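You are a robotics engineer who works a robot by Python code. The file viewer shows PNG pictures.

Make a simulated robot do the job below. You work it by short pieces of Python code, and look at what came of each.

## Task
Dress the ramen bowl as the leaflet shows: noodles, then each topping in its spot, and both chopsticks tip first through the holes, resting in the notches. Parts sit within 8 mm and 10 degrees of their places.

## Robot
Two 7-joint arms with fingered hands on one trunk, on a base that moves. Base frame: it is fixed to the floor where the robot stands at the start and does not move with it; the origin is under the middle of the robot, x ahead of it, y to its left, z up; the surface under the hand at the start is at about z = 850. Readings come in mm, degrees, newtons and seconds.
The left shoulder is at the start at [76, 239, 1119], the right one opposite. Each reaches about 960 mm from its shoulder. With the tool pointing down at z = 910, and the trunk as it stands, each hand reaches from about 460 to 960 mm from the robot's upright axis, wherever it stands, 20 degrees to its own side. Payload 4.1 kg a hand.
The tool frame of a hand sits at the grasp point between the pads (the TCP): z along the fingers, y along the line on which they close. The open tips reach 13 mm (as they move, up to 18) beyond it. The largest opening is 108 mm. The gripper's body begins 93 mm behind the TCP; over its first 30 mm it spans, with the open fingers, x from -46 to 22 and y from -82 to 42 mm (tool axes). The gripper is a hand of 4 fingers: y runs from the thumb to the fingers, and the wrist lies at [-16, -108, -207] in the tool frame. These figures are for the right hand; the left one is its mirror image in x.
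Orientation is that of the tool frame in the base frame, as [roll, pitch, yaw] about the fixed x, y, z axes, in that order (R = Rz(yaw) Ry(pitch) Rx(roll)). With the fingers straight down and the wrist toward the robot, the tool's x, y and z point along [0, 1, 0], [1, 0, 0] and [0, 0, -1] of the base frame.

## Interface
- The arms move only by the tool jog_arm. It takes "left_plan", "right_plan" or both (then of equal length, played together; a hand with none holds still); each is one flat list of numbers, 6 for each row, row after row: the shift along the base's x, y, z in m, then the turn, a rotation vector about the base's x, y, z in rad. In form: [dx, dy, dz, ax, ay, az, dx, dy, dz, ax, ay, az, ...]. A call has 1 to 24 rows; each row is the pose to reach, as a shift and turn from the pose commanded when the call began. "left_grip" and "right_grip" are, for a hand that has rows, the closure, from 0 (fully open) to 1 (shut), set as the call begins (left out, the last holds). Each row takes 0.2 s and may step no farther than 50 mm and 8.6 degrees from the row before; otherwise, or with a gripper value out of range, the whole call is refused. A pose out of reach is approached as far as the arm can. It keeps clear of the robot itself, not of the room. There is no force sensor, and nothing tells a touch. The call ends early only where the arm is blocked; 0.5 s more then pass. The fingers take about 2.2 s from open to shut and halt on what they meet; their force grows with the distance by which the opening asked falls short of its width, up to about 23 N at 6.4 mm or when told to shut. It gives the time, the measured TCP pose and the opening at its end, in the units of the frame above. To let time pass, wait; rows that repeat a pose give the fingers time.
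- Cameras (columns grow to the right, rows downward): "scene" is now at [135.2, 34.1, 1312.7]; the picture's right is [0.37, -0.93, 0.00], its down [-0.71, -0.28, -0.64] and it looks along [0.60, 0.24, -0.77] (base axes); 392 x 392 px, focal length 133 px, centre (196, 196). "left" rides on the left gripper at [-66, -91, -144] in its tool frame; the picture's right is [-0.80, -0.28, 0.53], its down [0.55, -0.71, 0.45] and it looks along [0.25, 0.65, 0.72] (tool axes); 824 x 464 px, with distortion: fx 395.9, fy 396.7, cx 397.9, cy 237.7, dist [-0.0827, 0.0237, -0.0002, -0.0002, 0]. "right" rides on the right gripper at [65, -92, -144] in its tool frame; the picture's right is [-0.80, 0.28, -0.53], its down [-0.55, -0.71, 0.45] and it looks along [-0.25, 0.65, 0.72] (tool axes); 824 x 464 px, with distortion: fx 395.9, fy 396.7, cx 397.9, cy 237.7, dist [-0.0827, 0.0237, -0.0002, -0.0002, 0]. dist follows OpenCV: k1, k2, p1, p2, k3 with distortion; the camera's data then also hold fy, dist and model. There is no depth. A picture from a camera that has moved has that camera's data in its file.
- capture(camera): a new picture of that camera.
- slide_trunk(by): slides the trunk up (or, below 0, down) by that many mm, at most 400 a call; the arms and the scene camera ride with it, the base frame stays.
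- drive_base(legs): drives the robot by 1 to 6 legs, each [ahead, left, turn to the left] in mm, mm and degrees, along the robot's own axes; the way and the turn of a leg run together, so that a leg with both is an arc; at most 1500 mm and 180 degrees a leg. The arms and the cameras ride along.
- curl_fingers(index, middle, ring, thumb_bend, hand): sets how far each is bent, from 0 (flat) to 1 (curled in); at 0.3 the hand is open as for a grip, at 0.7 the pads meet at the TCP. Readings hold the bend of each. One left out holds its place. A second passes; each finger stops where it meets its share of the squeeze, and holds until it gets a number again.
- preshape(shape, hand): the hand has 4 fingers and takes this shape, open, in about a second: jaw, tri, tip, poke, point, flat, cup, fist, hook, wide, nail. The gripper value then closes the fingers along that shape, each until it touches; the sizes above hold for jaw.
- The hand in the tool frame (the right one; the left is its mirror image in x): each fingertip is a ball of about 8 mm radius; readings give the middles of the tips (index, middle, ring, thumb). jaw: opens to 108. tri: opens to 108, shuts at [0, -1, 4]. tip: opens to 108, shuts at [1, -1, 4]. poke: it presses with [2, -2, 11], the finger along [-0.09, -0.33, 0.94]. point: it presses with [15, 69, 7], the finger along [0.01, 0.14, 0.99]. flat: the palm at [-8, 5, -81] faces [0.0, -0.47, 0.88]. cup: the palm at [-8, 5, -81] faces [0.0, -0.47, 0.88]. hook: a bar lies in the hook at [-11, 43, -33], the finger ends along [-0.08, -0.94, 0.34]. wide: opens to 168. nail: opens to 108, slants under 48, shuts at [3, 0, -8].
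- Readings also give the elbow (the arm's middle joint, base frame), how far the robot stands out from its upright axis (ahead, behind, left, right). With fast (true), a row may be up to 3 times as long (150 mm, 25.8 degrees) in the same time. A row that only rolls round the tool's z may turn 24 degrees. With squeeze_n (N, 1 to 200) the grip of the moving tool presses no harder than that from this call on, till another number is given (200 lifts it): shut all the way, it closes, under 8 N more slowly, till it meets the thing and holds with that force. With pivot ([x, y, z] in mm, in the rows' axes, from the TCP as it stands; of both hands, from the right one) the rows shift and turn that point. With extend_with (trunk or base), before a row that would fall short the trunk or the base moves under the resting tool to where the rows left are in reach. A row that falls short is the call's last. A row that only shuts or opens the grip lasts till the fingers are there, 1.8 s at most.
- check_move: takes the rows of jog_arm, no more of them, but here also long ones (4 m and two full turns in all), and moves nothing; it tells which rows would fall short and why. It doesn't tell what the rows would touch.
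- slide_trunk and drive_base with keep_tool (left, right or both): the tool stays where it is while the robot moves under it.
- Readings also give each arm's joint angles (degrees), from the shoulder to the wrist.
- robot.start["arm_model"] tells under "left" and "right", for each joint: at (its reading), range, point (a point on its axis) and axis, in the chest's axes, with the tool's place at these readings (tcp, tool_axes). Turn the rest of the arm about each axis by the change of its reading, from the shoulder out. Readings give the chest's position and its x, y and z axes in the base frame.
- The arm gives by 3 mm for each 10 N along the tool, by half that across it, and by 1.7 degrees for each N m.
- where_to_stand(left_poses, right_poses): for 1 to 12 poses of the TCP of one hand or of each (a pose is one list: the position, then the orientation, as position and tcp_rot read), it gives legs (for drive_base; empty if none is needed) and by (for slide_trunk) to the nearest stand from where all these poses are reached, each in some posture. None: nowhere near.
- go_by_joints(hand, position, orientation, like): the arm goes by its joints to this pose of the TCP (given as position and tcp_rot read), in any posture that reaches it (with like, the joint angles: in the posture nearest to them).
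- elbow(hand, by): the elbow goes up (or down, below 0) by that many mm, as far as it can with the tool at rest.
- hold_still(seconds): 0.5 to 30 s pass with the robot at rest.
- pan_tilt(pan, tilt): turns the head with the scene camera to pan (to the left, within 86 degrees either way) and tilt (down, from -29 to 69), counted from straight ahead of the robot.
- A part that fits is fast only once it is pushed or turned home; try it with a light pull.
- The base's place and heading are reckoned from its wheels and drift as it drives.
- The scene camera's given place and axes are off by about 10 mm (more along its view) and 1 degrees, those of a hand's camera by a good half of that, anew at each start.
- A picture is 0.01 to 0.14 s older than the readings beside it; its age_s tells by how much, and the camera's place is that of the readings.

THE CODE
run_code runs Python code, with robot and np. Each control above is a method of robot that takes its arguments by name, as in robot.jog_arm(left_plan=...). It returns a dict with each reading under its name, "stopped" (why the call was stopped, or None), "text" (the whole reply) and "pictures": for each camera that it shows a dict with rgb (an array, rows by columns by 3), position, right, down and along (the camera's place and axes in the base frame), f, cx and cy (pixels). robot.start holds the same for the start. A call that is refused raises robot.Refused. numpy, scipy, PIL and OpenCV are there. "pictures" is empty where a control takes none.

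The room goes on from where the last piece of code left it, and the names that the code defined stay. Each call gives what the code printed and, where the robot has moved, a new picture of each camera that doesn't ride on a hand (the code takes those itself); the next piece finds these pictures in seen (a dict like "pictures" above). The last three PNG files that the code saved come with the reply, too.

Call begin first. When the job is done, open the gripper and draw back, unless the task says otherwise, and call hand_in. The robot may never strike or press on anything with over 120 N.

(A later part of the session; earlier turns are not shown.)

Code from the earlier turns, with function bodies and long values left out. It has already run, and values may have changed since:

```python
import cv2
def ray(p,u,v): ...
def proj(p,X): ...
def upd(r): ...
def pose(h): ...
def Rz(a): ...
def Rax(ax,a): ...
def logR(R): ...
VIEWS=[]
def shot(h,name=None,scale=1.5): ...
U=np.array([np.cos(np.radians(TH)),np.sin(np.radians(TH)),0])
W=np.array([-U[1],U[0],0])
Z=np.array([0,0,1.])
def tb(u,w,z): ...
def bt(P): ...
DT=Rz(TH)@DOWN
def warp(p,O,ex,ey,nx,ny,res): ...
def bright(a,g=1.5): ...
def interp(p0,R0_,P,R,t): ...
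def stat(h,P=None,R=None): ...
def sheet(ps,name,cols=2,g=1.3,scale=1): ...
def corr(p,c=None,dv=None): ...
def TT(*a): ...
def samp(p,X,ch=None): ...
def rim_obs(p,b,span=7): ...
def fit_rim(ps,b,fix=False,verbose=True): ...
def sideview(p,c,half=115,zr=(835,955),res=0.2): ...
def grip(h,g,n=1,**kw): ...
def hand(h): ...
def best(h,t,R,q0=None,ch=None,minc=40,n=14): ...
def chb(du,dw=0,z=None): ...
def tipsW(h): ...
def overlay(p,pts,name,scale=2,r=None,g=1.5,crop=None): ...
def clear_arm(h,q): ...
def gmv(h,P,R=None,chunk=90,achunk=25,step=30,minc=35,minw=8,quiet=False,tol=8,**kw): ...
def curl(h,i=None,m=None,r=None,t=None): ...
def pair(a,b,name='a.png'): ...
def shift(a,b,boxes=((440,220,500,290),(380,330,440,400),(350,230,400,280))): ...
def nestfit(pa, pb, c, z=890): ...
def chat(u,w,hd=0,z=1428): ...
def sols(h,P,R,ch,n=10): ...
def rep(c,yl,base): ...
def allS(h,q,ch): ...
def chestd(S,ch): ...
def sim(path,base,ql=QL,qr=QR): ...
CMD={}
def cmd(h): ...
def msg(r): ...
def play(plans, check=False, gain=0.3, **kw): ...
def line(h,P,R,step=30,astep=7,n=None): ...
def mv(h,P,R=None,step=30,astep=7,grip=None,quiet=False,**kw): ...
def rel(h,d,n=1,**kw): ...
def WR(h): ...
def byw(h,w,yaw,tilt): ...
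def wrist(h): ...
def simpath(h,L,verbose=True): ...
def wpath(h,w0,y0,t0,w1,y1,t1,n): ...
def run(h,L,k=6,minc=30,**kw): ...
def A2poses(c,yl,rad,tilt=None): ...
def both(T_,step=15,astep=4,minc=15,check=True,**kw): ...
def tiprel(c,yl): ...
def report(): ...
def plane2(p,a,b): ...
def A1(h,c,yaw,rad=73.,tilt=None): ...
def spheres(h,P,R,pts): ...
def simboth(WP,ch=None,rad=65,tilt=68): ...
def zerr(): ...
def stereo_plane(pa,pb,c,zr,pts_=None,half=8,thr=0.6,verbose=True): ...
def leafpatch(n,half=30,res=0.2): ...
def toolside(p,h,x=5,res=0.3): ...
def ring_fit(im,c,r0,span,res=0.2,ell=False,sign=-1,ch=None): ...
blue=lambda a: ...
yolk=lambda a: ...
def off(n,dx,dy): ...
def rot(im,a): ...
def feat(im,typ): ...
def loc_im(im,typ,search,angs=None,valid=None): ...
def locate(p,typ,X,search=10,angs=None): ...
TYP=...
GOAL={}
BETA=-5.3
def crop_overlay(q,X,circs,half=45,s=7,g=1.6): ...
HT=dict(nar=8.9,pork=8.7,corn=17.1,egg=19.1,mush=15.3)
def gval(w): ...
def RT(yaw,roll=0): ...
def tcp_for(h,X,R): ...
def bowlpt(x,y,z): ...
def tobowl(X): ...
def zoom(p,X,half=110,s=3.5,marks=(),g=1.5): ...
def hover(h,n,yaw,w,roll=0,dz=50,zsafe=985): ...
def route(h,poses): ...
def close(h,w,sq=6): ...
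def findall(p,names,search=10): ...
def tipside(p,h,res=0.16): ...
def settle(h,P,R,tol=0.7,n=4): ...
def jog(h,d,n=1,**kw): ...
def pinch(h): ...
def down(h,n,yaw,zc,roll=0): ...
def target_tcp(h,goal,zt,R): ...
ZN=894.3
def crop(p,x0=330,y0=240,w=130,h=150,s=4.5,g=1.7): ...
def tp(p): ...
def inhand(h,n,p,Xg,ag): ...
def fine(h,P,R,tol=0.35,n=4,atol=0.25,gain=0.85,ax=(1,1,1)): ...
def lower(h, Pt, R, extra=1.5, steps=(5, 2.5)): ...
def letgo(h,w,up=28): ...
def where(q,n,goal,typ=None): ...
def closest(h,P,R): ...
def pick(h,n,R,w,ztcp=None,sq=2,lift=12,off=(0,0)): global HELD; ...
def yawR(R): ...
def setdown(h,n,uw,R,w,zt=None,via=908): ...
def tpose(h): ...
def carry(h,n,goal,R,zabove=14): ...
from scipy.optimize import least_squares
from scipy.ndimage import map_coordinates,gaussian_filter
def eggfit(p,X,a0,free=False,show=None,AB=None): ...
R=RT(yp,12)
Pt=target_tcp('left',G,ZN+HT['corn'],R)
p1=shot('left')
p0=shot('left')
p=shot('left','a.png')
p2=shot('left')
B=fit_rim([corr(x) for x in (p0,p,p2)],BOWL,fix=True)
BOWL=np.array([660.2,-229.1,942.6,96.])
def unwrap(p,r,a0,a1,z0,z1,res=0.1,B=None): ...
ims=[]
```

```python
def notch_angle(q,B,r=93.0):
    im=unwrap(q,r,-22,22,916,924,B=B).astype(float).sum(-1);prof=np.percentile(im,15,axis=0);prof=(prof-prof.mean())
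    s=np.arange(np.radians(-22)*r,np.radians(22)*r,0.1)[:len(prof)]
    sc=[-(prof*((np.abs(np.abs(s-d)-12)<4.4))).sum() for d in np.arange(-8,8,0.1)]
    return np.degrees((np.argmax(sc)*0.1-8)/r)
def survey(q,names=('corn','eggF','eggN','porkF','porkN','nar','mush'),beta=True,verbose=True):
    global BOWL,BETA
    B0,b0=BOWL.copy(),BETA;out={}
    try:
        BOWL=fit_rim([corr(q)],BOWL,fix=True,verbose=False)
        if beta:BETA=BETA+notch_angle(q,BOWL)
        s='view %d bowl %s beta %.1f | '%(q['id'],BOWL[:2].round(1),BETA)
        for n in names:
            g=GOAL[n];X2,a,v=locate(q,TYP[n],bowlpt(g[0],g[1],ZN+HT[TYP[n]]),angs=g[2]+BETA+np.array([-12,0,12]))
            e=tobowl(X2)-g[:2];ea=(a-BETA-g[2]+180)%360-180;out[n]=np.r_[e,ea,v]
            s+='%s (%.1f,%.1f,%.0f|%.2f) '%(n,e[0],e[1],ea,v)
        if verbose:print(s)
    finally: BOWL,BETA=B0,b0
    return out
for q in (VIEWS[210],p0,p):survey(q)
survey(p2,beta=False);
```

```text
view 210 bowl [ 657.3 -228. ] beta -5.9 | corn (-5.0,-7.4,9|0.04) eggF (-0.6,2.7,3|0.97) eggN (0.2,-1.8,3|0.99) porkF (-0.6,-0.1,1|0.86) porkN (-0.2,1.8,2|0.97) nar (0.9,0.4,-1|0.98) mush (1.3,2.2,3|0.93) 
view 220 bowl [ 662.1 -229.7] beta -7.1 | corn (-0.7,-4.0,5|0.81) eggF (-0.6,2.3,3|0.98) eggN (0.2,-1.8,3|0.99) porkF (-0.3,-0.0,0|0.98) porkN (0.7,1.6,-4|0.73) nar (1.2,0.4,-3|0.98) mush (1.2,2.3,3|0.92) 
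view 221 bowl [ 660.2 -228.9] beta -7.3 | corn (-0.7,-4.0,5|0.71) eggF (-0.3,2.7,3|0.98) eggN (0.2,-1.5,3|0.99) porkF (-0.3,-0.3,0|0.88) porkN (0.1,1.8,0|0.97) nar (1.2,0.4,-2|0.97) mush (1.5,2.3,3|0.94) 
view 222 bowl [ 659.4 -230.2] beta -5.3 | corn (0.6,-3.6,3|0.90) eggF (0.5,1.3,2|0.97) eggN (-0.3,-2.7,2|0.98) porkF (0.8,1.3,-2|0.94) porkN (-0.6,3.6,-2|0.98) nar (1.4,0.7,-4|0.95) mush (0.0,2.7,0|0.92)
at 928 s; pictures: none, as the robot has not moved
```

```python
BOWL=np.array([660.5,-229.5,942.6,96.]);BETA=-7.2
upd(robot.preshape(shape='poke',hand='left'));CMD.clear();hand('left')
R=RT(-15);gmv('left',tb(665,-200,985),R,achunk=15)
hand('left');tl=(tipsW('left')-pose('left')[0])@pose('left')[1];print(tl)
p=shot('left','a.png')
```

```text
left poke w 0.0 bend [0.69, 0.92, 0.93, 1.0] [[-1.6, 6.2, 6.0], [10.1, -3.9, -48.8], [26.4, -8.5, -55.9], [-7.6, -0.9, -42.7]]
left [ 664.5 -200.2  985.8] yaw -15.1 err [-0.5 -0.2  0.8] 0.1deg w 0.0 q [  80   13  -94   84 -140   63  -89] elb [ 572.  137. 1358.] clr (84, 181) chest 1425.8
left poke w 0.0 bend [0.71, 0.93, 0.95, 1.0] [[-2.6, -1.2, 2.4], [10.1, -4.1, -51.3], [27.4, -7.6, -59.9], [-5.9, -2.6, -43.6]]
[[ -2.6  -1.2   2.4]
 [ 10.1  -4.1 -51.3]
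 [ 27.4  -7.6 -59.9]
 [ -5.9  -2.6 -43.6]]
view 223 left
at 931 s; pictures: scene, a.png
```

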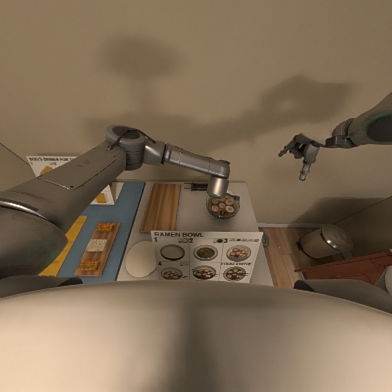

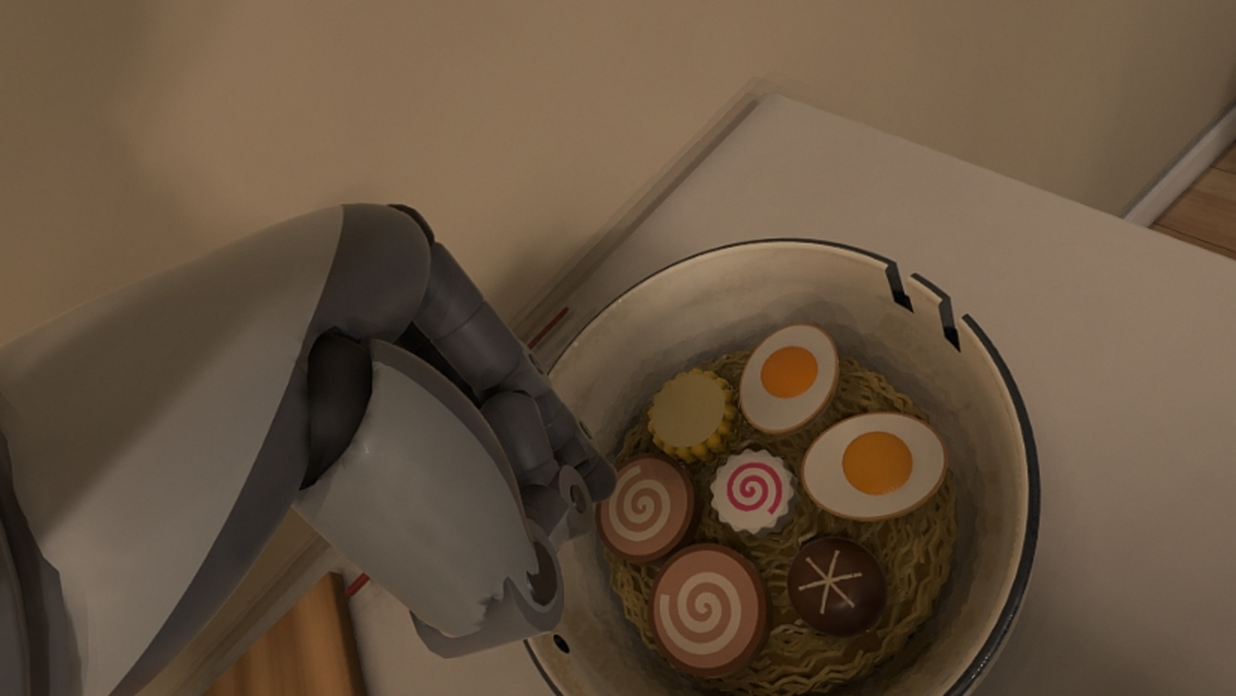

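```python
R=RT(-45);tipl=np.array([-2.4,-1.2,2.6])
Pf=lambda x,y,z:bowlpt(x,y,z)-R@tipl
gmv('left',Pf(0.7,9,950),R,achunk=15,step=15)
gmv('left',Pf(0.7,9,920),R,step=8)
fine('left',Pf(0.7,9,914),R,tol=0.7,n=3,atol=0.5,gain=0.8)
p=shot('left','a.png');survey(p,('corn','nar'))
Xc,a,v=locate(p,'corn',bowlpt(1,45,ZN+17.1),angs=np.array([-6,0,6]));P1,R1=tp(p);print(tobowl(Xc)-tobowl(P1+R1@tipl),(P1+R1@tipl)[2]-ZN,v);hand('left')
```

```text
left [ 672.5 -230.2  952.2] yaw -44.8 err [ 0.6  0.3 -0.4] 0.2deg w 0.0 q [  80   12 -100   73 -130   35 -120] elb [ 571.  127. 1357.] clr (96, 178) chest 1425.7
left [ 672.8 -231.3  921.1] yaw -44.7 err [ 0.9 -0.8 -1.5] 0.3deg w 0.0 q [  77   10 -101   69 -132   33 -121] elb [ 564.  122. 1332.] clr (106, 177) chest 1425.7
fine 3 [-0.2  1.   0. ] 0.31deg
view 224 left
view 224 bowl [ 661.2 -229.3] beta -7.1 | corn (7.1,1.2,13|-0.02) nar (0.9,0.4,-1|0.70) 
[ 9.2 42.5] 20.150546017660304 -0.01608511433005333
left poke w 0.0 bend [0.71, 0.93, 0.95, 1.0] [[-2.6, -1.2, 2.4], [10.1, -4.1, -51.3], [27.4, -7.6, -59.9], [-5.9, -2.6, -43.6]]
at 936 s; pictures: scene, a.png
```

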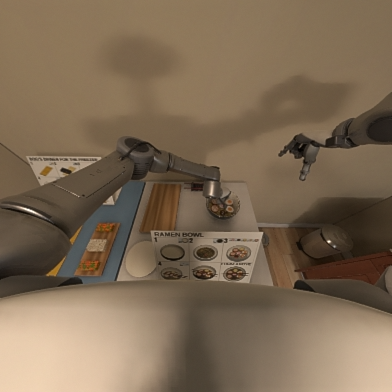

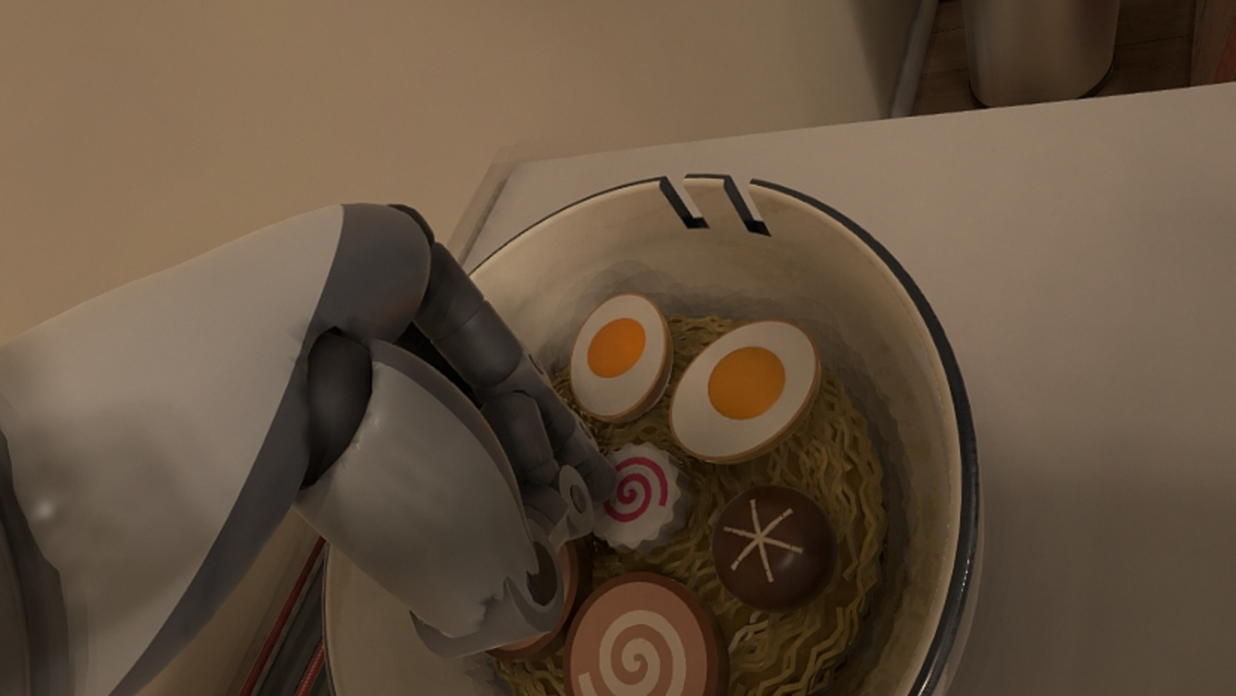

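```python
Xn,a,v=locate(p,'nar',bowlpt(1,0,ZN+8.9),angs=-89+np.array([-6,0,6]));rel0=tobowl(P1+R1@tipl)-tobowl(Xn);print(rel0)
dd=np.array([0.0,20.3])-rel0;d=bowlpt(dd[0],dd[1],0)-bowlpt(0,0,0)
jog('left',d-Z*0.7,8)
p=shot('left');Xn,a,v=locate(p,'nar',bowlpt(1,0,ZN+8.9),angs=-89+np.array([-6,0,6]));P1,R1=tp(p);print(tobowl(P1+R1@tipl)-tobowl(Xn),v);hand('left')
jog('left',-d*0.5+Z*3,2);jog('left',Z*30,3);CMD.clear()
gmv('left',tb(670,-170,985),RT(-20),achunk=15)
p=shot('left','a.png');survey(p);
```

```text
[-1.3  7.1]
view 225 left
[ 0.2 19.7] 0.8813138008117676
left poke w 0.0 bend [0.71, 0.93, 0.95, 1.0] [[-2.6, -1.2, 2.4], [10.1, -4.1, -51.3], [27.4, -7.6, -59.9], [-5.9, -2.6, -43.6]]
left [ 671.2 -169.2  984.7] yaw -19.8 err [ 1.2  0.8 -0.3] 0.5deg w 0.0 q [  79   18  -95   88 -141   59  -93] elb [ 575.  168. 1364.] clr (91, 176) chest 1425.7
view 226 left
view 226 bowl [ 659.3 -228. ] beta -7.2 | corn (0.3,2.2,-16|0.70) eggF (-0.0,2.7,3|0.97) eggN (0.4,-1.2,3|0.98) porkF (0.6,0.1,0|0.89) porkN (0.9,2.2,0|0.98) nar (1.7,0.8,-3|0.98) mush (2.1,2.7,2|0.93)
at 942 s; pictures: scene, a.png
```

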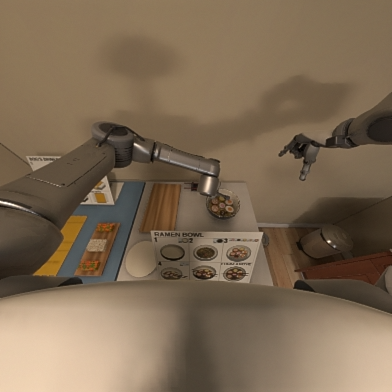

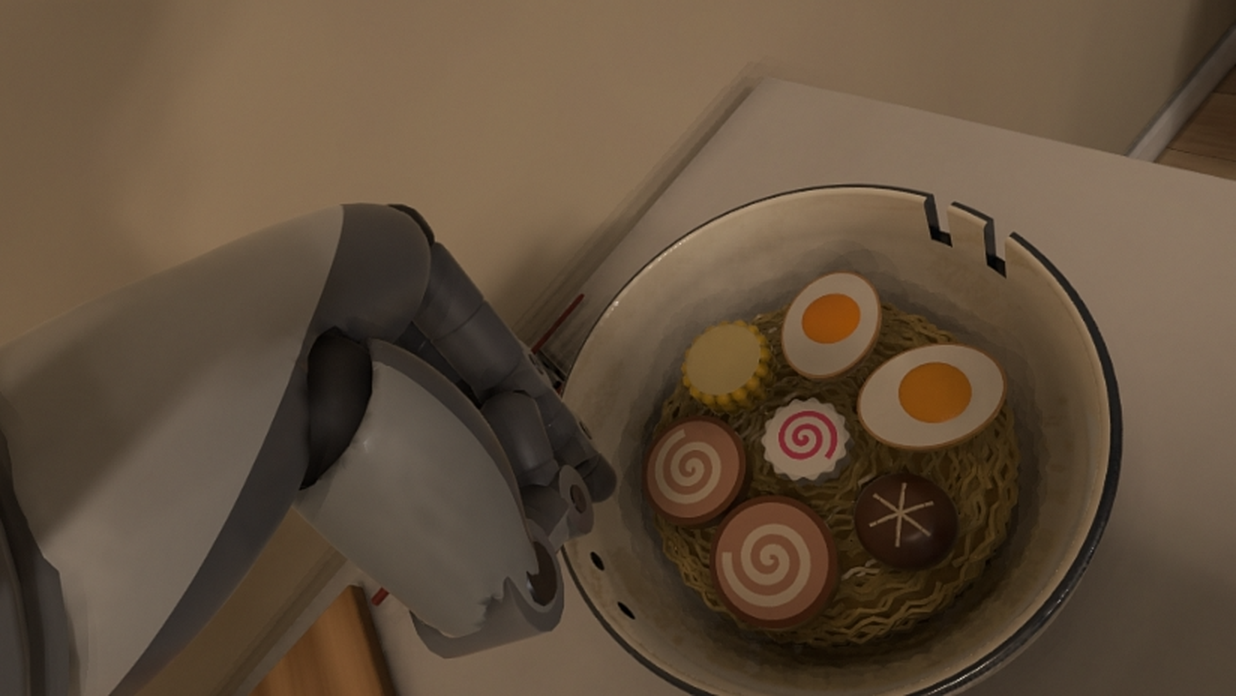

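```python
ims=[]
for i in (166,160,176,203):
    q=corr(VIEWS[i]);im=bright(warp(q,tb(900,30,871),-W,-U,940,400,0.3),1.8).copy()
    for w in range(0,-251,-50):cv2.line(im,(int((30-w)/0.3),0),(int((30-w)/0.3),12),(0,255,0),1);cv2.putText(im,str(w),(int((30-w)/0.3),25),0,0.4,(0,255,0))
    for u in range(800,900,20):cv2.line(im,(0,int((900-u)/0.3)),(12,int((900-u)/0.3)),(0,255,0),1);cv2.putText(im,str(u),(14,int((900-u)/0.3)),0,0.4,(0,255,0))
    ims.append(im)
sheet(ims,'a.png',g=1)
print(robot.start['arm_model']['right']['range'])
```

```text
[[-66.0, 170.0], [-23.0, 147.0], [-147.0, 147.0], [2.0, 144.0], [-164.0, 164.0], [-115.0, 115.0], [-172.0, 172.0]]
at 942 s; pictures: a.png
```

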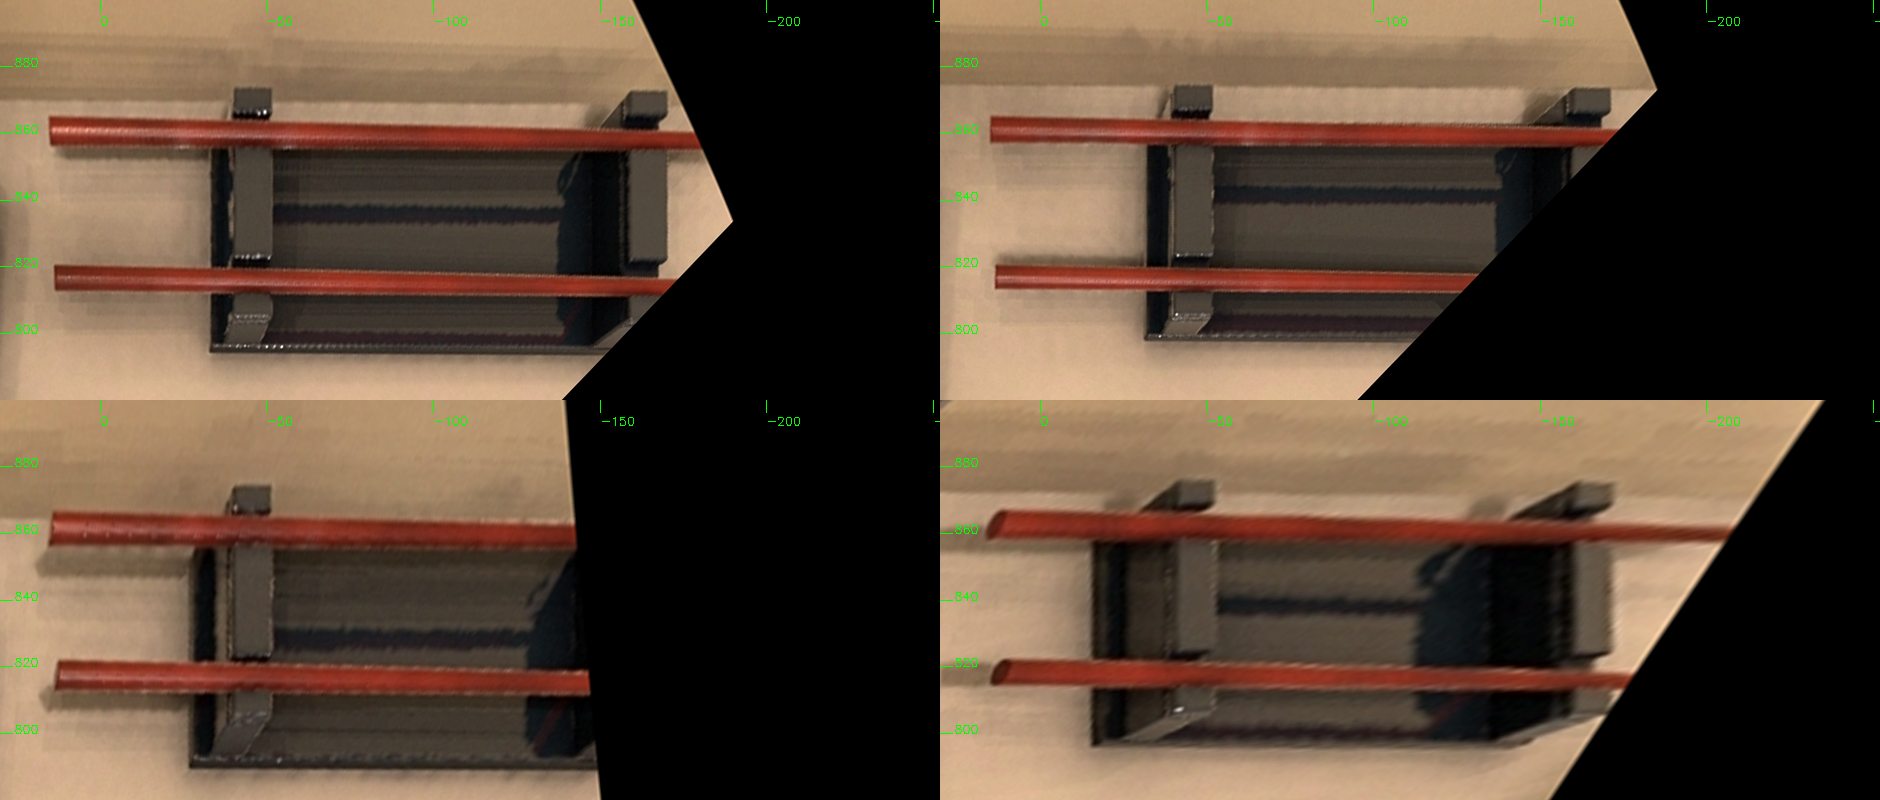

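```python
def RP(yaw,pitch=0,roll=0): return Rz(yaw)@Rax(U,roll)@Rax(W,-pitch)@DT   # pitch>0: top of the hand leans to the thumb side
print(bt(RP(0,15)@np.array([0,0,-1.])))
def path(h,wps,step=25,astep=7):
    P0,R0=pose(h);L=[]
    for P,R in wps:
        n=int(max(1,np.ceil(np.linalg.norm(P-P0)/step),np.ceil(np.degrees(np.linalg.norm(logR(R@R0.T)))/astep)))
        L+=[interp(P0,R0,P,R,(i+1)/n) for i in range(n)];P0,R0=P,R
    return L
for u,pit in ((816,0),(816,10),(860,10),(860,20)):
    wp=[(tb(720,-330,1100),RP(0,pit)),(tb(u,-88,1000),RP(0,pit)),(tb(u,-88,874),RP(0,pit))]
    print(u,pit,end=' ');simpath('right',path('right',wp))
    wp+=[(tb(u,-88,1000),RP(0,pit)),(tb(690,-200,1020),RP(-45,0)),(tb(680,-250,1020),RP(-115,0)),(tb(660,-270,1020),RP(-187,0))]
    print('   turn',end=' ');simpath('right',path('right',wp))
    wp+=[(tb(660,-290,945),RP(-187,0)),(tb(660,-250,930),RP(-187,0))]
    print('   bowl',end=' ');simpath('right',path('right',wp))
```

```text
[-0.3  0.   1. ]
816 0 right margin/leaf/chest/wall [ 14.8  88.9 219.2  31. ] q end [  58   18  -73   54 -149   49 -113] elb [ 528. -337. 1241.]
   turn right margin/leaf/chest/wall [  0.   88.9 219.2  31. ] q end [ 54  37 -56  62 -91 110  40] elb [ 504. -463. 1268.]
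   bowl right margin/leaf/chest/wall [  0.   88.9 219.2  31. ] q end [ 51  29 -59  50 -96 103  33] elb [ 503. -420. 1233.]
816 10 right margin/leaf/chest/wall [  0.   91.9 217.1  45.6] q end [  59   20  -81   62 -164   51  -95] elb [ 528. -345. 1244.]
   turn right margin/leaf/chest/wall [  0.   91.9 217.1  45.6] q end [ 54  37 -56  62 -91 110  40] elb [ 504. -463. 1268.]
   bowl right margin/leaf/chest/wall [  0.   91.9 217.1  45.6] q end [ 51  29 -59  50 -96 103  33] elb [ 503. -420. 1233.]
860 10 right margin/leaf/chest/wall [  0.2  78.  217.1   1.7] q end [  57   15  -70   49 -164   44 -107] elb [ 523. -318. 1231.]
   turn right margin/leaf/chest/wall [  0.   78.  217.1   1.7] q end [ 54  37 -56  62 -91 110  40] elb [ 504. -463. 1268.]
   bowl right margin/leaf/chest/wall [  0.   78.  217.1   1.7] q end [ 51  29 -59  50 -96 103  33] elb [ 503. -420. 1233.]
860 20 right margin/leaf/chest/wall [  0.  113.9 215.   16.8] q end [  71   10 -111   51 -164   45  -63] elb [ 554. -269. 1293.]
   turn right margin/leaf/chest/wall [  0.  113.9 215.   16.8] q end [ 63  41 -78  63 -74  98  39] elb [ 525. -470. 1322.]
   bowl right margin/leaf/chest/wall [  0.  113.9 215.   16.8] q end [ 59  32 -80  50 -77  93  33] elb [ 524. -425. 1273.]
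at 942 s; pictures: none, as the robot has not moved
```

```python
upd(robot.preshape(shape='tri',hand='left'));CMD.clear()
gmv('left',tb(720,110,1000),RT(-45),achunk=20)
upd(robot.preshape(shape='tri',hand='right'));CMD.clear()
grip('right',gval(18),squeeze_n=200)
gmv('right',tb(720,-330,1100),RP(0,5))
gmv('right',tb(810,-95,990),RP(0,5),chunk=70)
p=shot('right');q=shot('left');hand('right');sheet([p,q],'a.png')
```

```text
left [719.9 108.  999.6] yaw -45.2 err [-0.1 -2.  -0.4] 0.2deg w 104.1 q [  92   48 -128   91 -126    4 -125] elb [ 542.  336. 1492.] clr (146, 130) chest 1425.9
right [ 720.1 -330.6 1098.8] yaw -0.3 err [ 0.1 -0.6 -1.2] 0.3deg w 16.3 q [  59   71  -68  112 -137   58 -111] elb [ 413. -612. 1406.] clr (173, 137) chest 1420.4
right [810.  -94.6 989.3] yaw -0.2 err [ 0.   0.4 -0.7] 0.2deg w 16.3 q [  63   30  -72   80 -150   64 -106] elb [ 540. -400. 1293.] clr (148, 48) chest 1421.2
view 227 right
view 228 left
right tri w 16.3 bend [0.64, 0.64, 0.95, 0.65] [[9.8, 16.0, 4.1], [-10.0, 16.2, 4.2], [-27.4, -7.3, -59.3], [-0.1, -17.6, 3.4]]
at 959 s; pictures: scene, a.png
```

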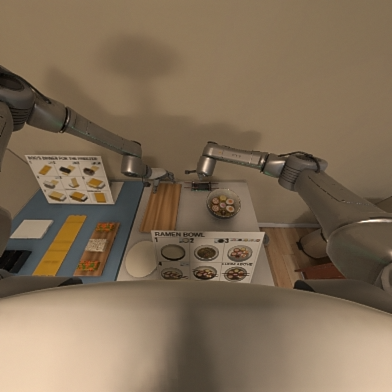

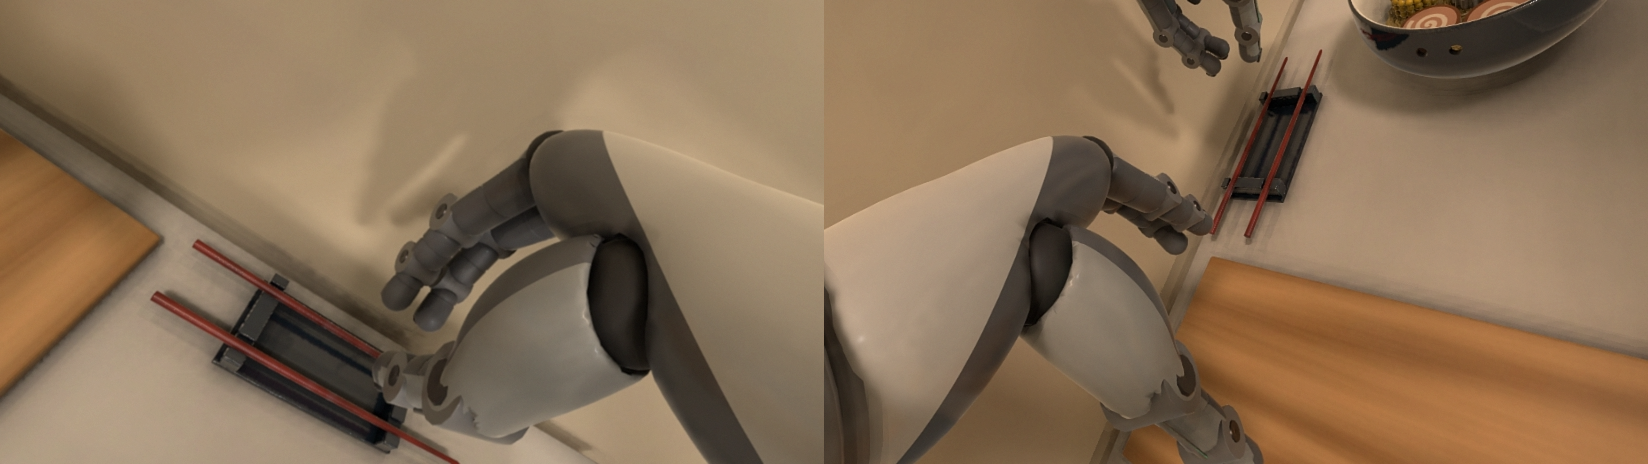

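```python
def redness(p):
    if '_red' not in p:
        a=p['rgb'].astype(float);p['_red']=gaussian_filter((a[...,0]-a[...,1])/(a.sum(-1)+12),0.5)
    return p['_red']
def sdia(t): return 4.7+2.9*t   # t=0 tip, 1 thick end
def stick_obs(p,A,B,span=8,thr=0.25,n=70,tr=(0.03,0.97)):
    q=corr(p);rd=redness(p);H,Wd=rd.shape;out=[]
    for t in np.linspace(tr[0],tr[1],n):
        X=A+(B-A)*t;d=(X-q['position'])@q['along']
        if d<40:continue
        uv=proj(q,np.array([X,X+(B-A)*0.01]));tv=uv[1]-uv[0];tv/=np.linalg.norm(tv);nv=np.array([-tv[1],tv[0]])
        wpx=sdia(t)*q['f']/d;s=np.arange(-span-wpx,span+wpx,0.2);P=uv[0]+s[:,None]*nv
        if not(2<uv[0][0]<Wd-2 and 2<uv[0][1]<H-2) or np.abs((X-q['position'])@q['right']/d)>1.3 or np.abs((X-q['position'])@q['down']/d)>0.8:continue
        v=np.mean([map_coordinates(rd,[P[:,1]-0.5+k*tv[1],P[:,0]-0.5+k*tv[0]],order=1,cval=np.nan) for k in(-1,0,1)],0)
        ok=np.abs(s)<span
        if not np.isfinite(v[ok]).any():continue
        vs=np.convolve(np.nan_to_num(v),np.ones(max(3,int(wpx*3)))/max(3,int(wpx*3)),'same');i=np.where(ok,vs,-1).argmax()
        if vs[i]<thr:continue
        k=int(wpx*5*0.5+12)
        if i-k<0 or i+k>=len(v):continue
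        bl,br=np.nanmin(v[max(0,i-k-5):i]),np.nanmin(v[i:i+k+5])
        a=i
        while a>0 and v[a]>(vs[i]+bl)/2:a-=1
        b=i
        while b<len(v)-1 and v[b]>(vs[i]+br)/2:b+=1
        w=(b-a)*0.2
        if not(np.isfinite(v[a]) and np.isfinite(v[b])) or not 0.65*wpx<w<1.5*wpx+1.5:continue
        out.append(np.r_[uv[0]+nv*(s[a]+s[b])/2,t])
    return np.array(out).reshape(-1,3)
def fit_stick(ps,A,B,spans=(10,4),prior=0.02,verbose=True,tr=(0.03,0.97),e2prior=None):
    A,B=np.array(A,float),np.array(B,float);A0,B0=A.copy(),B.copy()
    ax=(B-A)/np.linalg.norm(B-A);e1=np.cross(Z,ax);e1/=np.linalg.norm(e1);e2=np.cross(ax,e1);x=np.zeros(4)
    for sp in spans:
        O=[];cnt=[]
        for p in ps:
            ob=stick_obs(p,A,B,sp,tr=tr);cnt.append(len(ob))
            for u_,v_,t in ob:o,d=ray(corr(p),u_,v_);O.append(np.r_[o,d/np.linalg.norm(d)])
        O=np.array(O)
        def f(x):
            a=A0+e1*x[0]+e2*x[1];b=B0+e1*x[2]+e2*x[3];nn=np.cross(O[:,3:],b-a);nn/=np.linalg.norm(nn,axis=1)[:,None]
            return np.r_[((O[:,:3]-a)*nn).sum(1),x*np.array([prior,e2prior or prior]*2)]
        r=least_squares(f,x,loss='cauchy',f_scale=0.5);x=r.x;A=A0+e1*x[0]+e2*x[1];B=B0+e1*x[2]+e2*x[3]
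    if verbose:print('stick tip',bt(A),'end',bt(B),cnt,'mad %.2f'%np.median(np.abs(r.fun[:-4])))
    return A,B
def stick_end(p,A,B,end,rng=12):
    q=corr(p);ax=(B-A)/np.linalg.norm(B-A);E,dv=(A,-ax) if end==0 else (B,ax)
    s=np.arange(-rng-6,rng+6,0.1);uv=proj(q,E+s[:,None]*dv);v=map_coordinates(redness(p),[uv[:,1]-.5,uv[:,0]-.5],order=1,cval=np.nan)
    if not np.isfinite(v).all():return None
    g=np.array([v[i-25:i].mean()-v[i:i+25].mean() for i in range(60,len(s)-60)]);i=g.argmax()
    return (round(s[i+60],1),round(g[i],2)) if g[i]>0.07 else None
def draw(p,segs,X,half=150,s=2.5,g=1.5,marks=()):
    im=zoom(p,X,half,s,marks,g);q=corr(p);uv=proj(q,X)[0];x0,y0=int(uv[0]-half),int(uv[1]-half)
    for A,B in segs:
        for t in np.linspace(0,1,25):
            c=(proj(q,A+(B-A)*t)[0]-[x0,y0])*s
            if np.abs(c).max()<5000:cv2.circle(im,(int(c[0]),int(c[1])),1,(0,255,0),-1)
    return im
v1=p
gmv('right',tb(815,-40,930),RP(0,5));v2=shot('right')
gmv('right',tb(760,-150,975),RP(-20,5));v3=shot('right')
STK={'near':(tb(813,-226,869),tb(817,13,871)),'far':(tb(858,-225,869),tb(861,15,871))}
for k in STK:
    print(k);fit_stick([VIEWS[i] for i in (160,166,176,185,203,228)],*STK[k])
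    A,B=fit_stick([v1,v2,v3],*STK[k]);print([(stick_end(x,A,B,0),stick_end(x,A,B,1)) for x in (v1,v2,v3,q,VIEWS[166])]);STK[k]=(A,B)
sheet([draw(x,STK.values(),tb(838,-90,870),230,1.4) for x in (v1,v2,v3)],'a.png',cols=3,g=1)
```

```text
right [813.  -39.3 929.5] yaw -0.2 err [-2.   0.7 -0.5] 0.2deg w 16.3 q [  62   19  -74   66 -155   59 -104] elb [ 543. -334. 1261.] clr (109, 44) chest 1421.7
view 229 right
right [ 761.  -150.9  975.6] yaw -19.9 err [ 1.  -0.9  0.6] 0.4deg w 16.3 q [  62   34  -76   90 -153   80  -83] elb [ 533. -423. 1293.] clr (136, 103) chest 1422.1
view 230 right
near
stick tip [ 816.  -226.1  870. ] end [815.8  13.  872.9] [41, 55, 46, 52, 56, 70] mad 0.51
stick tip [ 809.2 -226.   881. ] end [811.1  13.  883.8] [60, 25, 53] mad 0.08
[(None, (np.float64(-0.9), np.float64(0.13))), (None, (np.float64(2.7), np.float64(0.13))), ((np.float64(-9.2), np.float64(0.18)), None), (None, (np.float64(4.9), np.float64(0.18))), (None, (np.float64(-0.2), np.float64(0.22)))]
far
stick tip [ 858.3 -225.   870.6] end [860.2  15.  872.5] [54, 54, 46, 61, 62, 66] mad 0.49
stick tip [ 850.7 -225.   882.3] end [855.  15. 880.] [18, 16, 25] mad 0.12
[(None, (np.float64(-0.9), np.float64(0.14))), (None, (np.float64(2.0), np.float64(0.13))), (None, (np.float64(-1.6), np.float64(0.17))), (None, (np.float64(3.6), np.float64(0.12))), (None, (np.float64(-0.5), np.float64(0.26)))]
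at 962 s; pictures: scene, a.png
```

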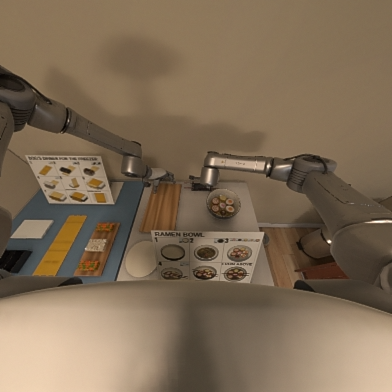

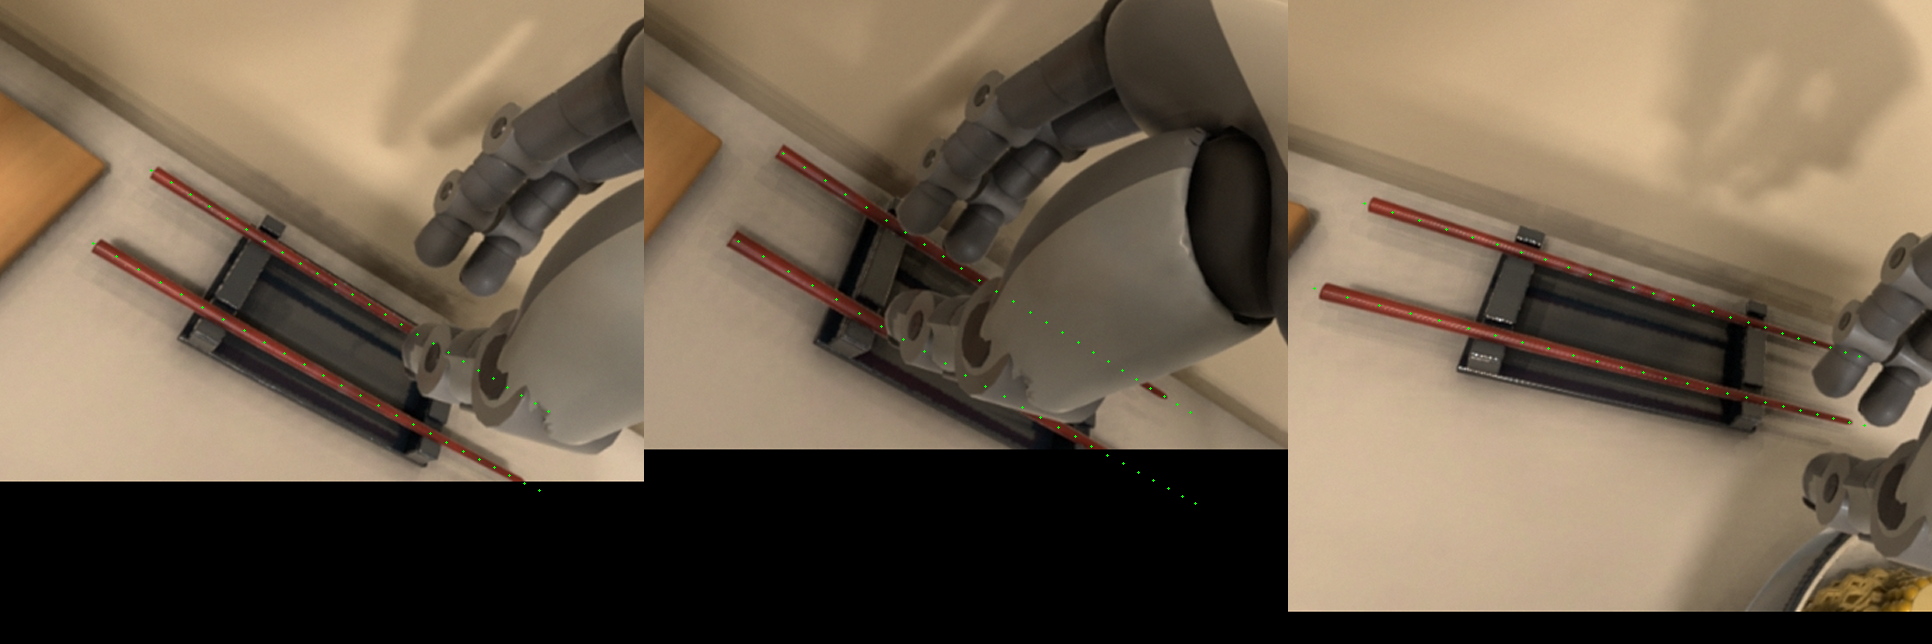

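```python
STK={'near':(tb(815.5,-226.5,870.3),tb(816.3,13,872.3)),'far':(tb(858.3,-225,870.3),tb(860.3,14.5,872.3))}
for k in STK:
    for x in (v1,v2,v3,q):
        A,B=fit_stick([x],*STK[k],e2prior=30);print('    ',stick_end(x,A,B,0),stick_end(x,A,B,1))
A,B=STK['near'];G=A+(B-A)*140/240
R=RP(0,5);P=tcp_for('right',G,R);print(bt(P))
gmv('right',P+Z*45,R,step=20);gmv('right',P+Z*22,R,step=10)
gmv('left',tb(760,90,950),RT(-50),step=20)
p=shot('right');q=shot('left');hand('right')
sheet([draw(p,[STK['near']],G,130,3,marks=tipsW('right')[[0,1,3]]),draw(q,[STK['near']],G,78,5,marks=tipsW('right')[[0,1,3]])],'a.png',g=1)
```

```text
stick tip [ 813.6 -226.5  870.3] end [815.8  13.  872.3] [64] mad 0.07
     None (np.float64(0.9), np.float64(0.13))
stick tip [ 814.  -226.5  870.3] end [817.1  13.  872.3] [26] mad 0.09
     None (np.float64(1.8), np.float64(0.14))
stick tip [ 814.8 -226.5  870.3] end [817.1  13.  872.3] [56] mad 0.07
     (np.float64(-1.9), np.float64(0.18)) None
stick tip [ 816.  -226.5  870.3] end [818.2  13.  872.3] [70] mad 0.08
     (np.float64(-0.8), np.float64(0.13)) (np.float64(0.8), np.float64(0.13))
stick tip [ 857.7 -225.   870.3] end [859.3  14.5 872.3] [19] mad 0.07
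     None (np.float64(0.9), np.float64(0.13))
stick tip [ 859.6 -225.   870.3] end [860.5  14.5 872.3] [22] mad 0.13
     (np.float64(-3.2), np.float64(0.16)) (np.float64(2.0), np.float64(0.13))
stick tip [ 859.1 -225.   870.3] end [861.   14.5 872.3] [27] mad 0.17
     (np.float64(-11.6), np.float64(0.13)) (np.float64(1.4), np.float64(0.15))
stick tip [ 860.5 -225.   870.3] end [862.2  14.5 872.3] [67] mad 0.14
     (np.float64(-0.8), np.float64(0.14)) (np.float64(1.0), np.float64(0.12))
[816.6 -86.2 875.1]
right [816.6 -85.7 920.2] yaw -0.1 err [-0.   0.4  0.1] 0.1deg w 16.3 q [  63   24  -80   68 -152   55 -101] elb [ 542. -362. 1277.] clr (126, 39) chest 1421.9
right [815.4 -86.1 898. ] yaw -0.2 err [-1.3  0.1  0.9] 0.2deg w 16.3 q [  61   23  -79   65 -154   53 -102] elb [ 539. -353. 1260.] clr (110, 41) chest 1420.2
left [760.3  88.1 948.8] yaw -49.8 err [ 0.3 -1.9 -1.2] 0.6deg w 104.1 q [  92   34 -138   75 -127   -9 -117] elb [ 574.  258. 1459.] clr (188, 90) chest 1419.1
view 231 right
view 232 left
right tri w 16.3 bend [0.64, 0.64, 0.95, 0.65] [[9.8, 16.0, 4.1], [-10.0, 16.2, 4.2], [-27.4, -7.3, -59.3], [-0.1, -17.6, 3.4]]
at 966 s; pictures: scene, a.png
```

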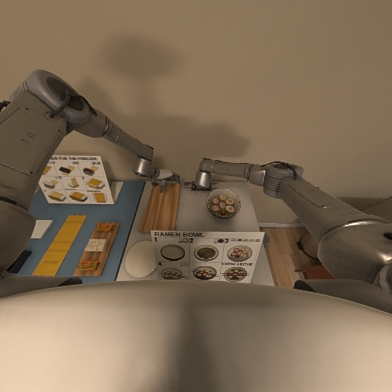

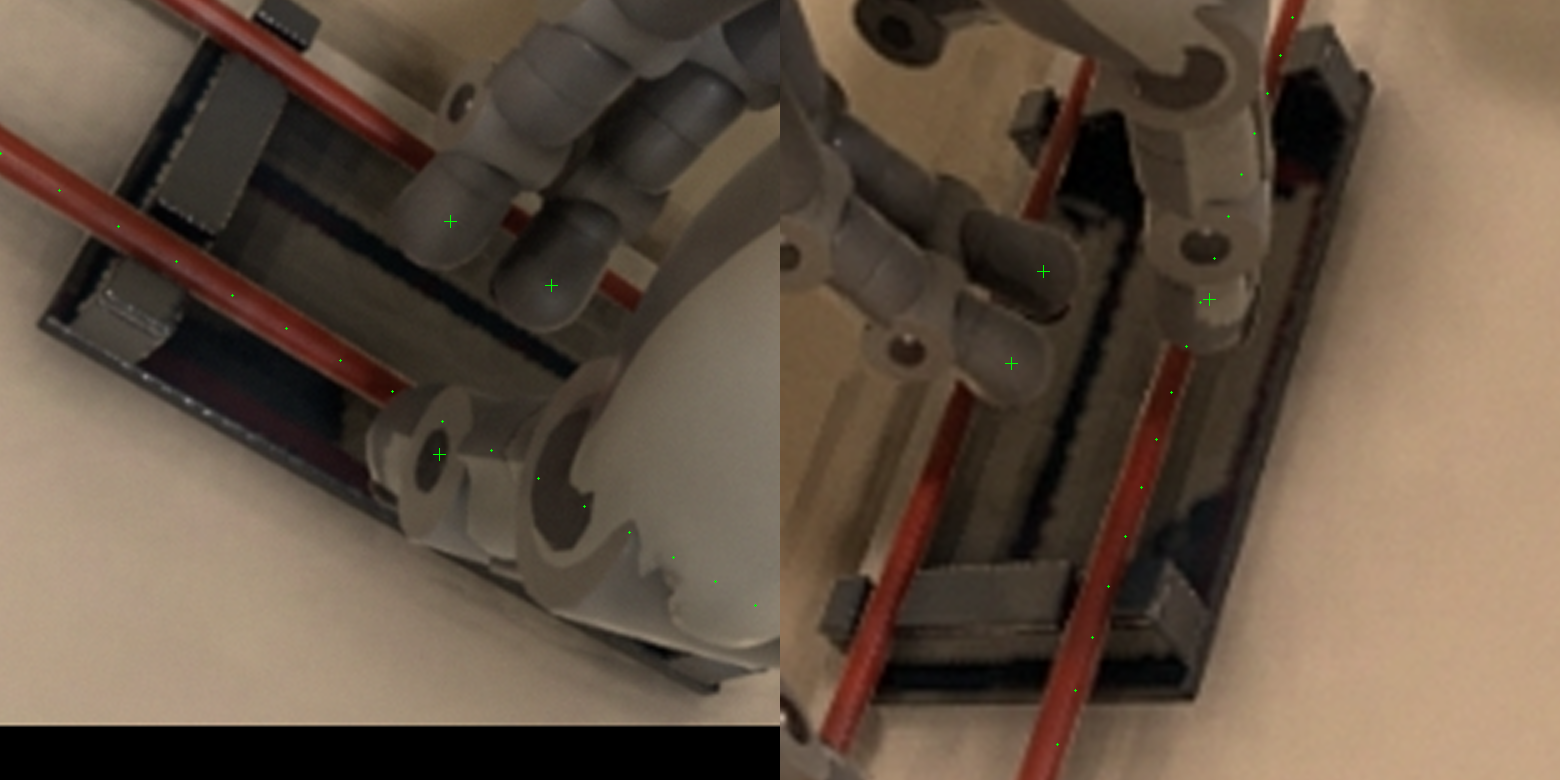

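```python
A,B=STK['near'];G=A+(B-A)*144/240
R=RP(0,3);P=tcp_for('right',G-Z*0.5,R)
mv('right',P+Z*12,R,step=6,quiet=True);fine('right',P+Z*12,R,tol=0.8,n=2,atol=0.4,gain=0.8)
lower('right',P,R,extra=0,steps=(5,))
p=shot('right');q=shot('left');stat('right')
def stick_in_hand(p,A,B,**kw):
    A1,B1=fit_stick([p],A,B,verbose=False,**kw);P1,R1=tp(p);return R1.T@(A1-P1),R1.T@(B1-P1)
a,b=stick_in_hand(p,A,B,e2prior=30);print(a,b,a+(b-a)*(-a[0]/(b[0]-a[0])))
print([bt(t-G) for t in tipsW('right')[[0,1,3]]])
sheet([draw(p,[STK['near']],G,130,3,marks=tipsW('right')[[0,1,3]]),draw(q,[STK['near']],G,78,5,marks=tipsW('right')[[0,1,3]])],'a.png',g=1)
```

```text
fine 1 [ 0.  -0.2 -0.3] 0.28deg
  cmd 879.6 meas 879.6 [-0.2  0.1]
  cmd 874.6 meas 875.5 [-0.1  0.4]
view 233 right
view 234 left
right [817.5 -81.8 876.3] yaw 0.1  w 16.3 q [  61   20  -79   59 -152   50 -104] elb [ 534. -341. 1256.] clr (100, 36) chest 1420.0
[-144.6   -3.4    4.1] [94.8 -0.2  2.5] [ 0.  -1.5  3.1]
[array([17.7, 10.8,  1.6]), array([18. , -9. ,  1.4]), array([-15.9,   0.8,   0.5])]
at 970 s; pictures: scene, a.png
```

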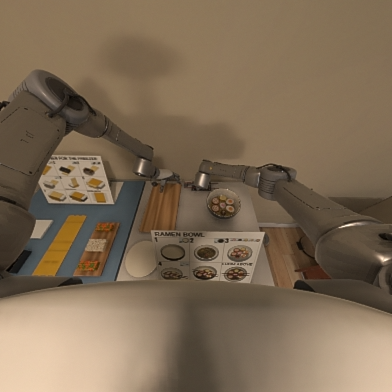

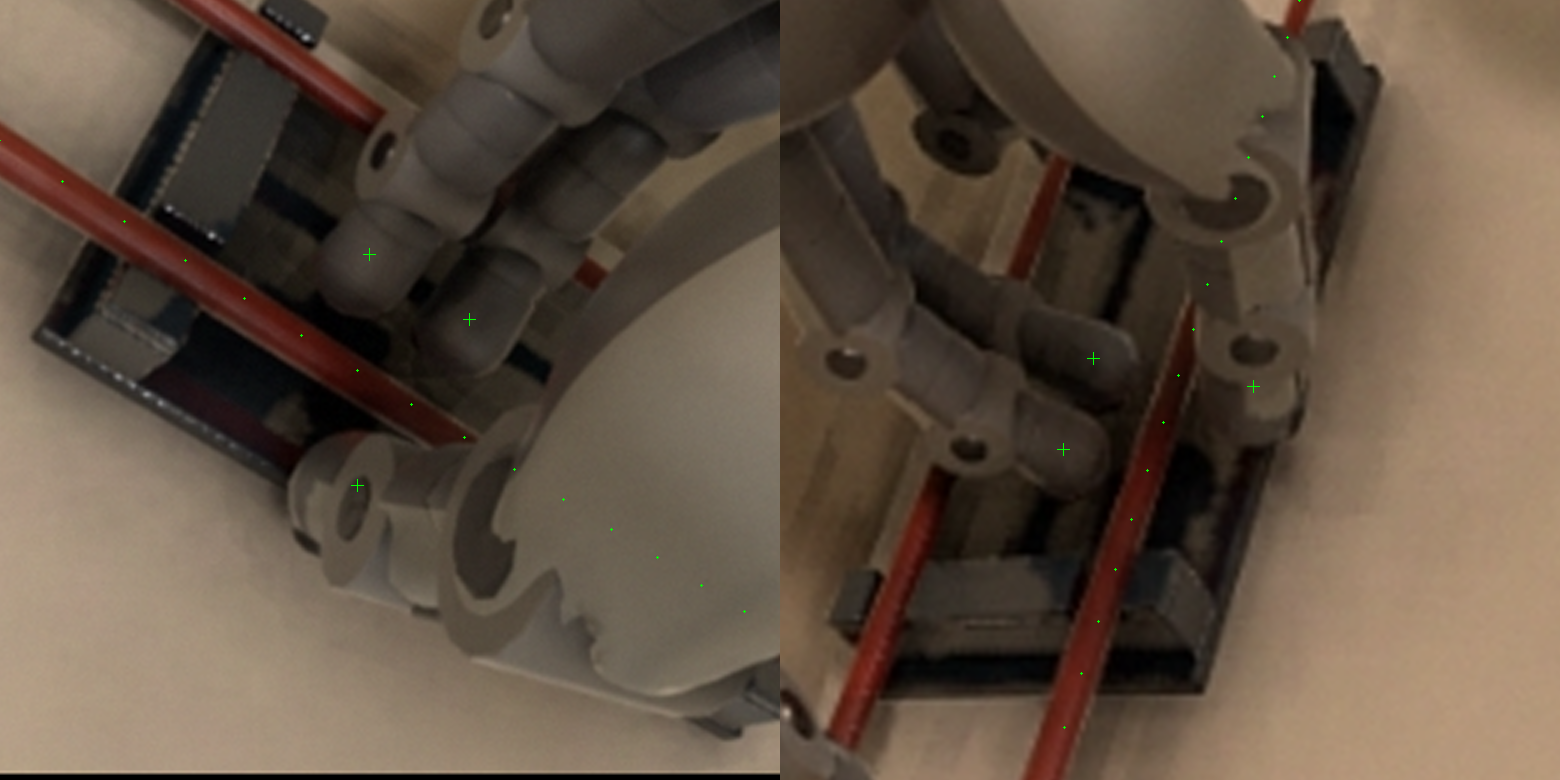

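```python
rv=np.radians(-0.7)
r=upd(robot.jog_arm(right_plan=list((-Z*1.3-U*0.5)/1000)+[0,0,rv]));CMD.clear()
grip('right',1.0,n=2,squeeze_n=4);upd(robot.hold_still(seconds=1.0));hand('right')
p=shot('right');q=shot('left');stat('right')
a,b=stick_in_hand(p,A,B,e2prior=30);print(a,b,a+(b-a)*(-a[0]/(b[0]-a[0])))
sheet([draw(p,[STK['near']],G,130,3,marks=tipsW('right')[[0,1,3]]),draw(q,[STK['near']],G,78,5,marks=tipsW('right')[[0,1,3]])],'a.png',g=1)
```

```text
right tri w 1.1 bend [0.68, 0.69, 1.0, 0.7] [[8.4, 9.1, 3.8], [-8.9, 8.3, 4.6], [-26.7, -6.1, -67.6], [1.4, -9.0, 2.7]]
view 235 right
view 236 left
right [817.  -82.7 873.2] yaw -0.3  w 1.1 q [  60   20  -79   59 -152   50 -104] elb [ 534. -337. 1250.] clr (99, 37) chest 1420.0
[-143.5   -1.6    3.4] [96.1  0.3  1.3] [ 0.  -0.5  2.1]
at 973 s; pictures: scene, a.png
```

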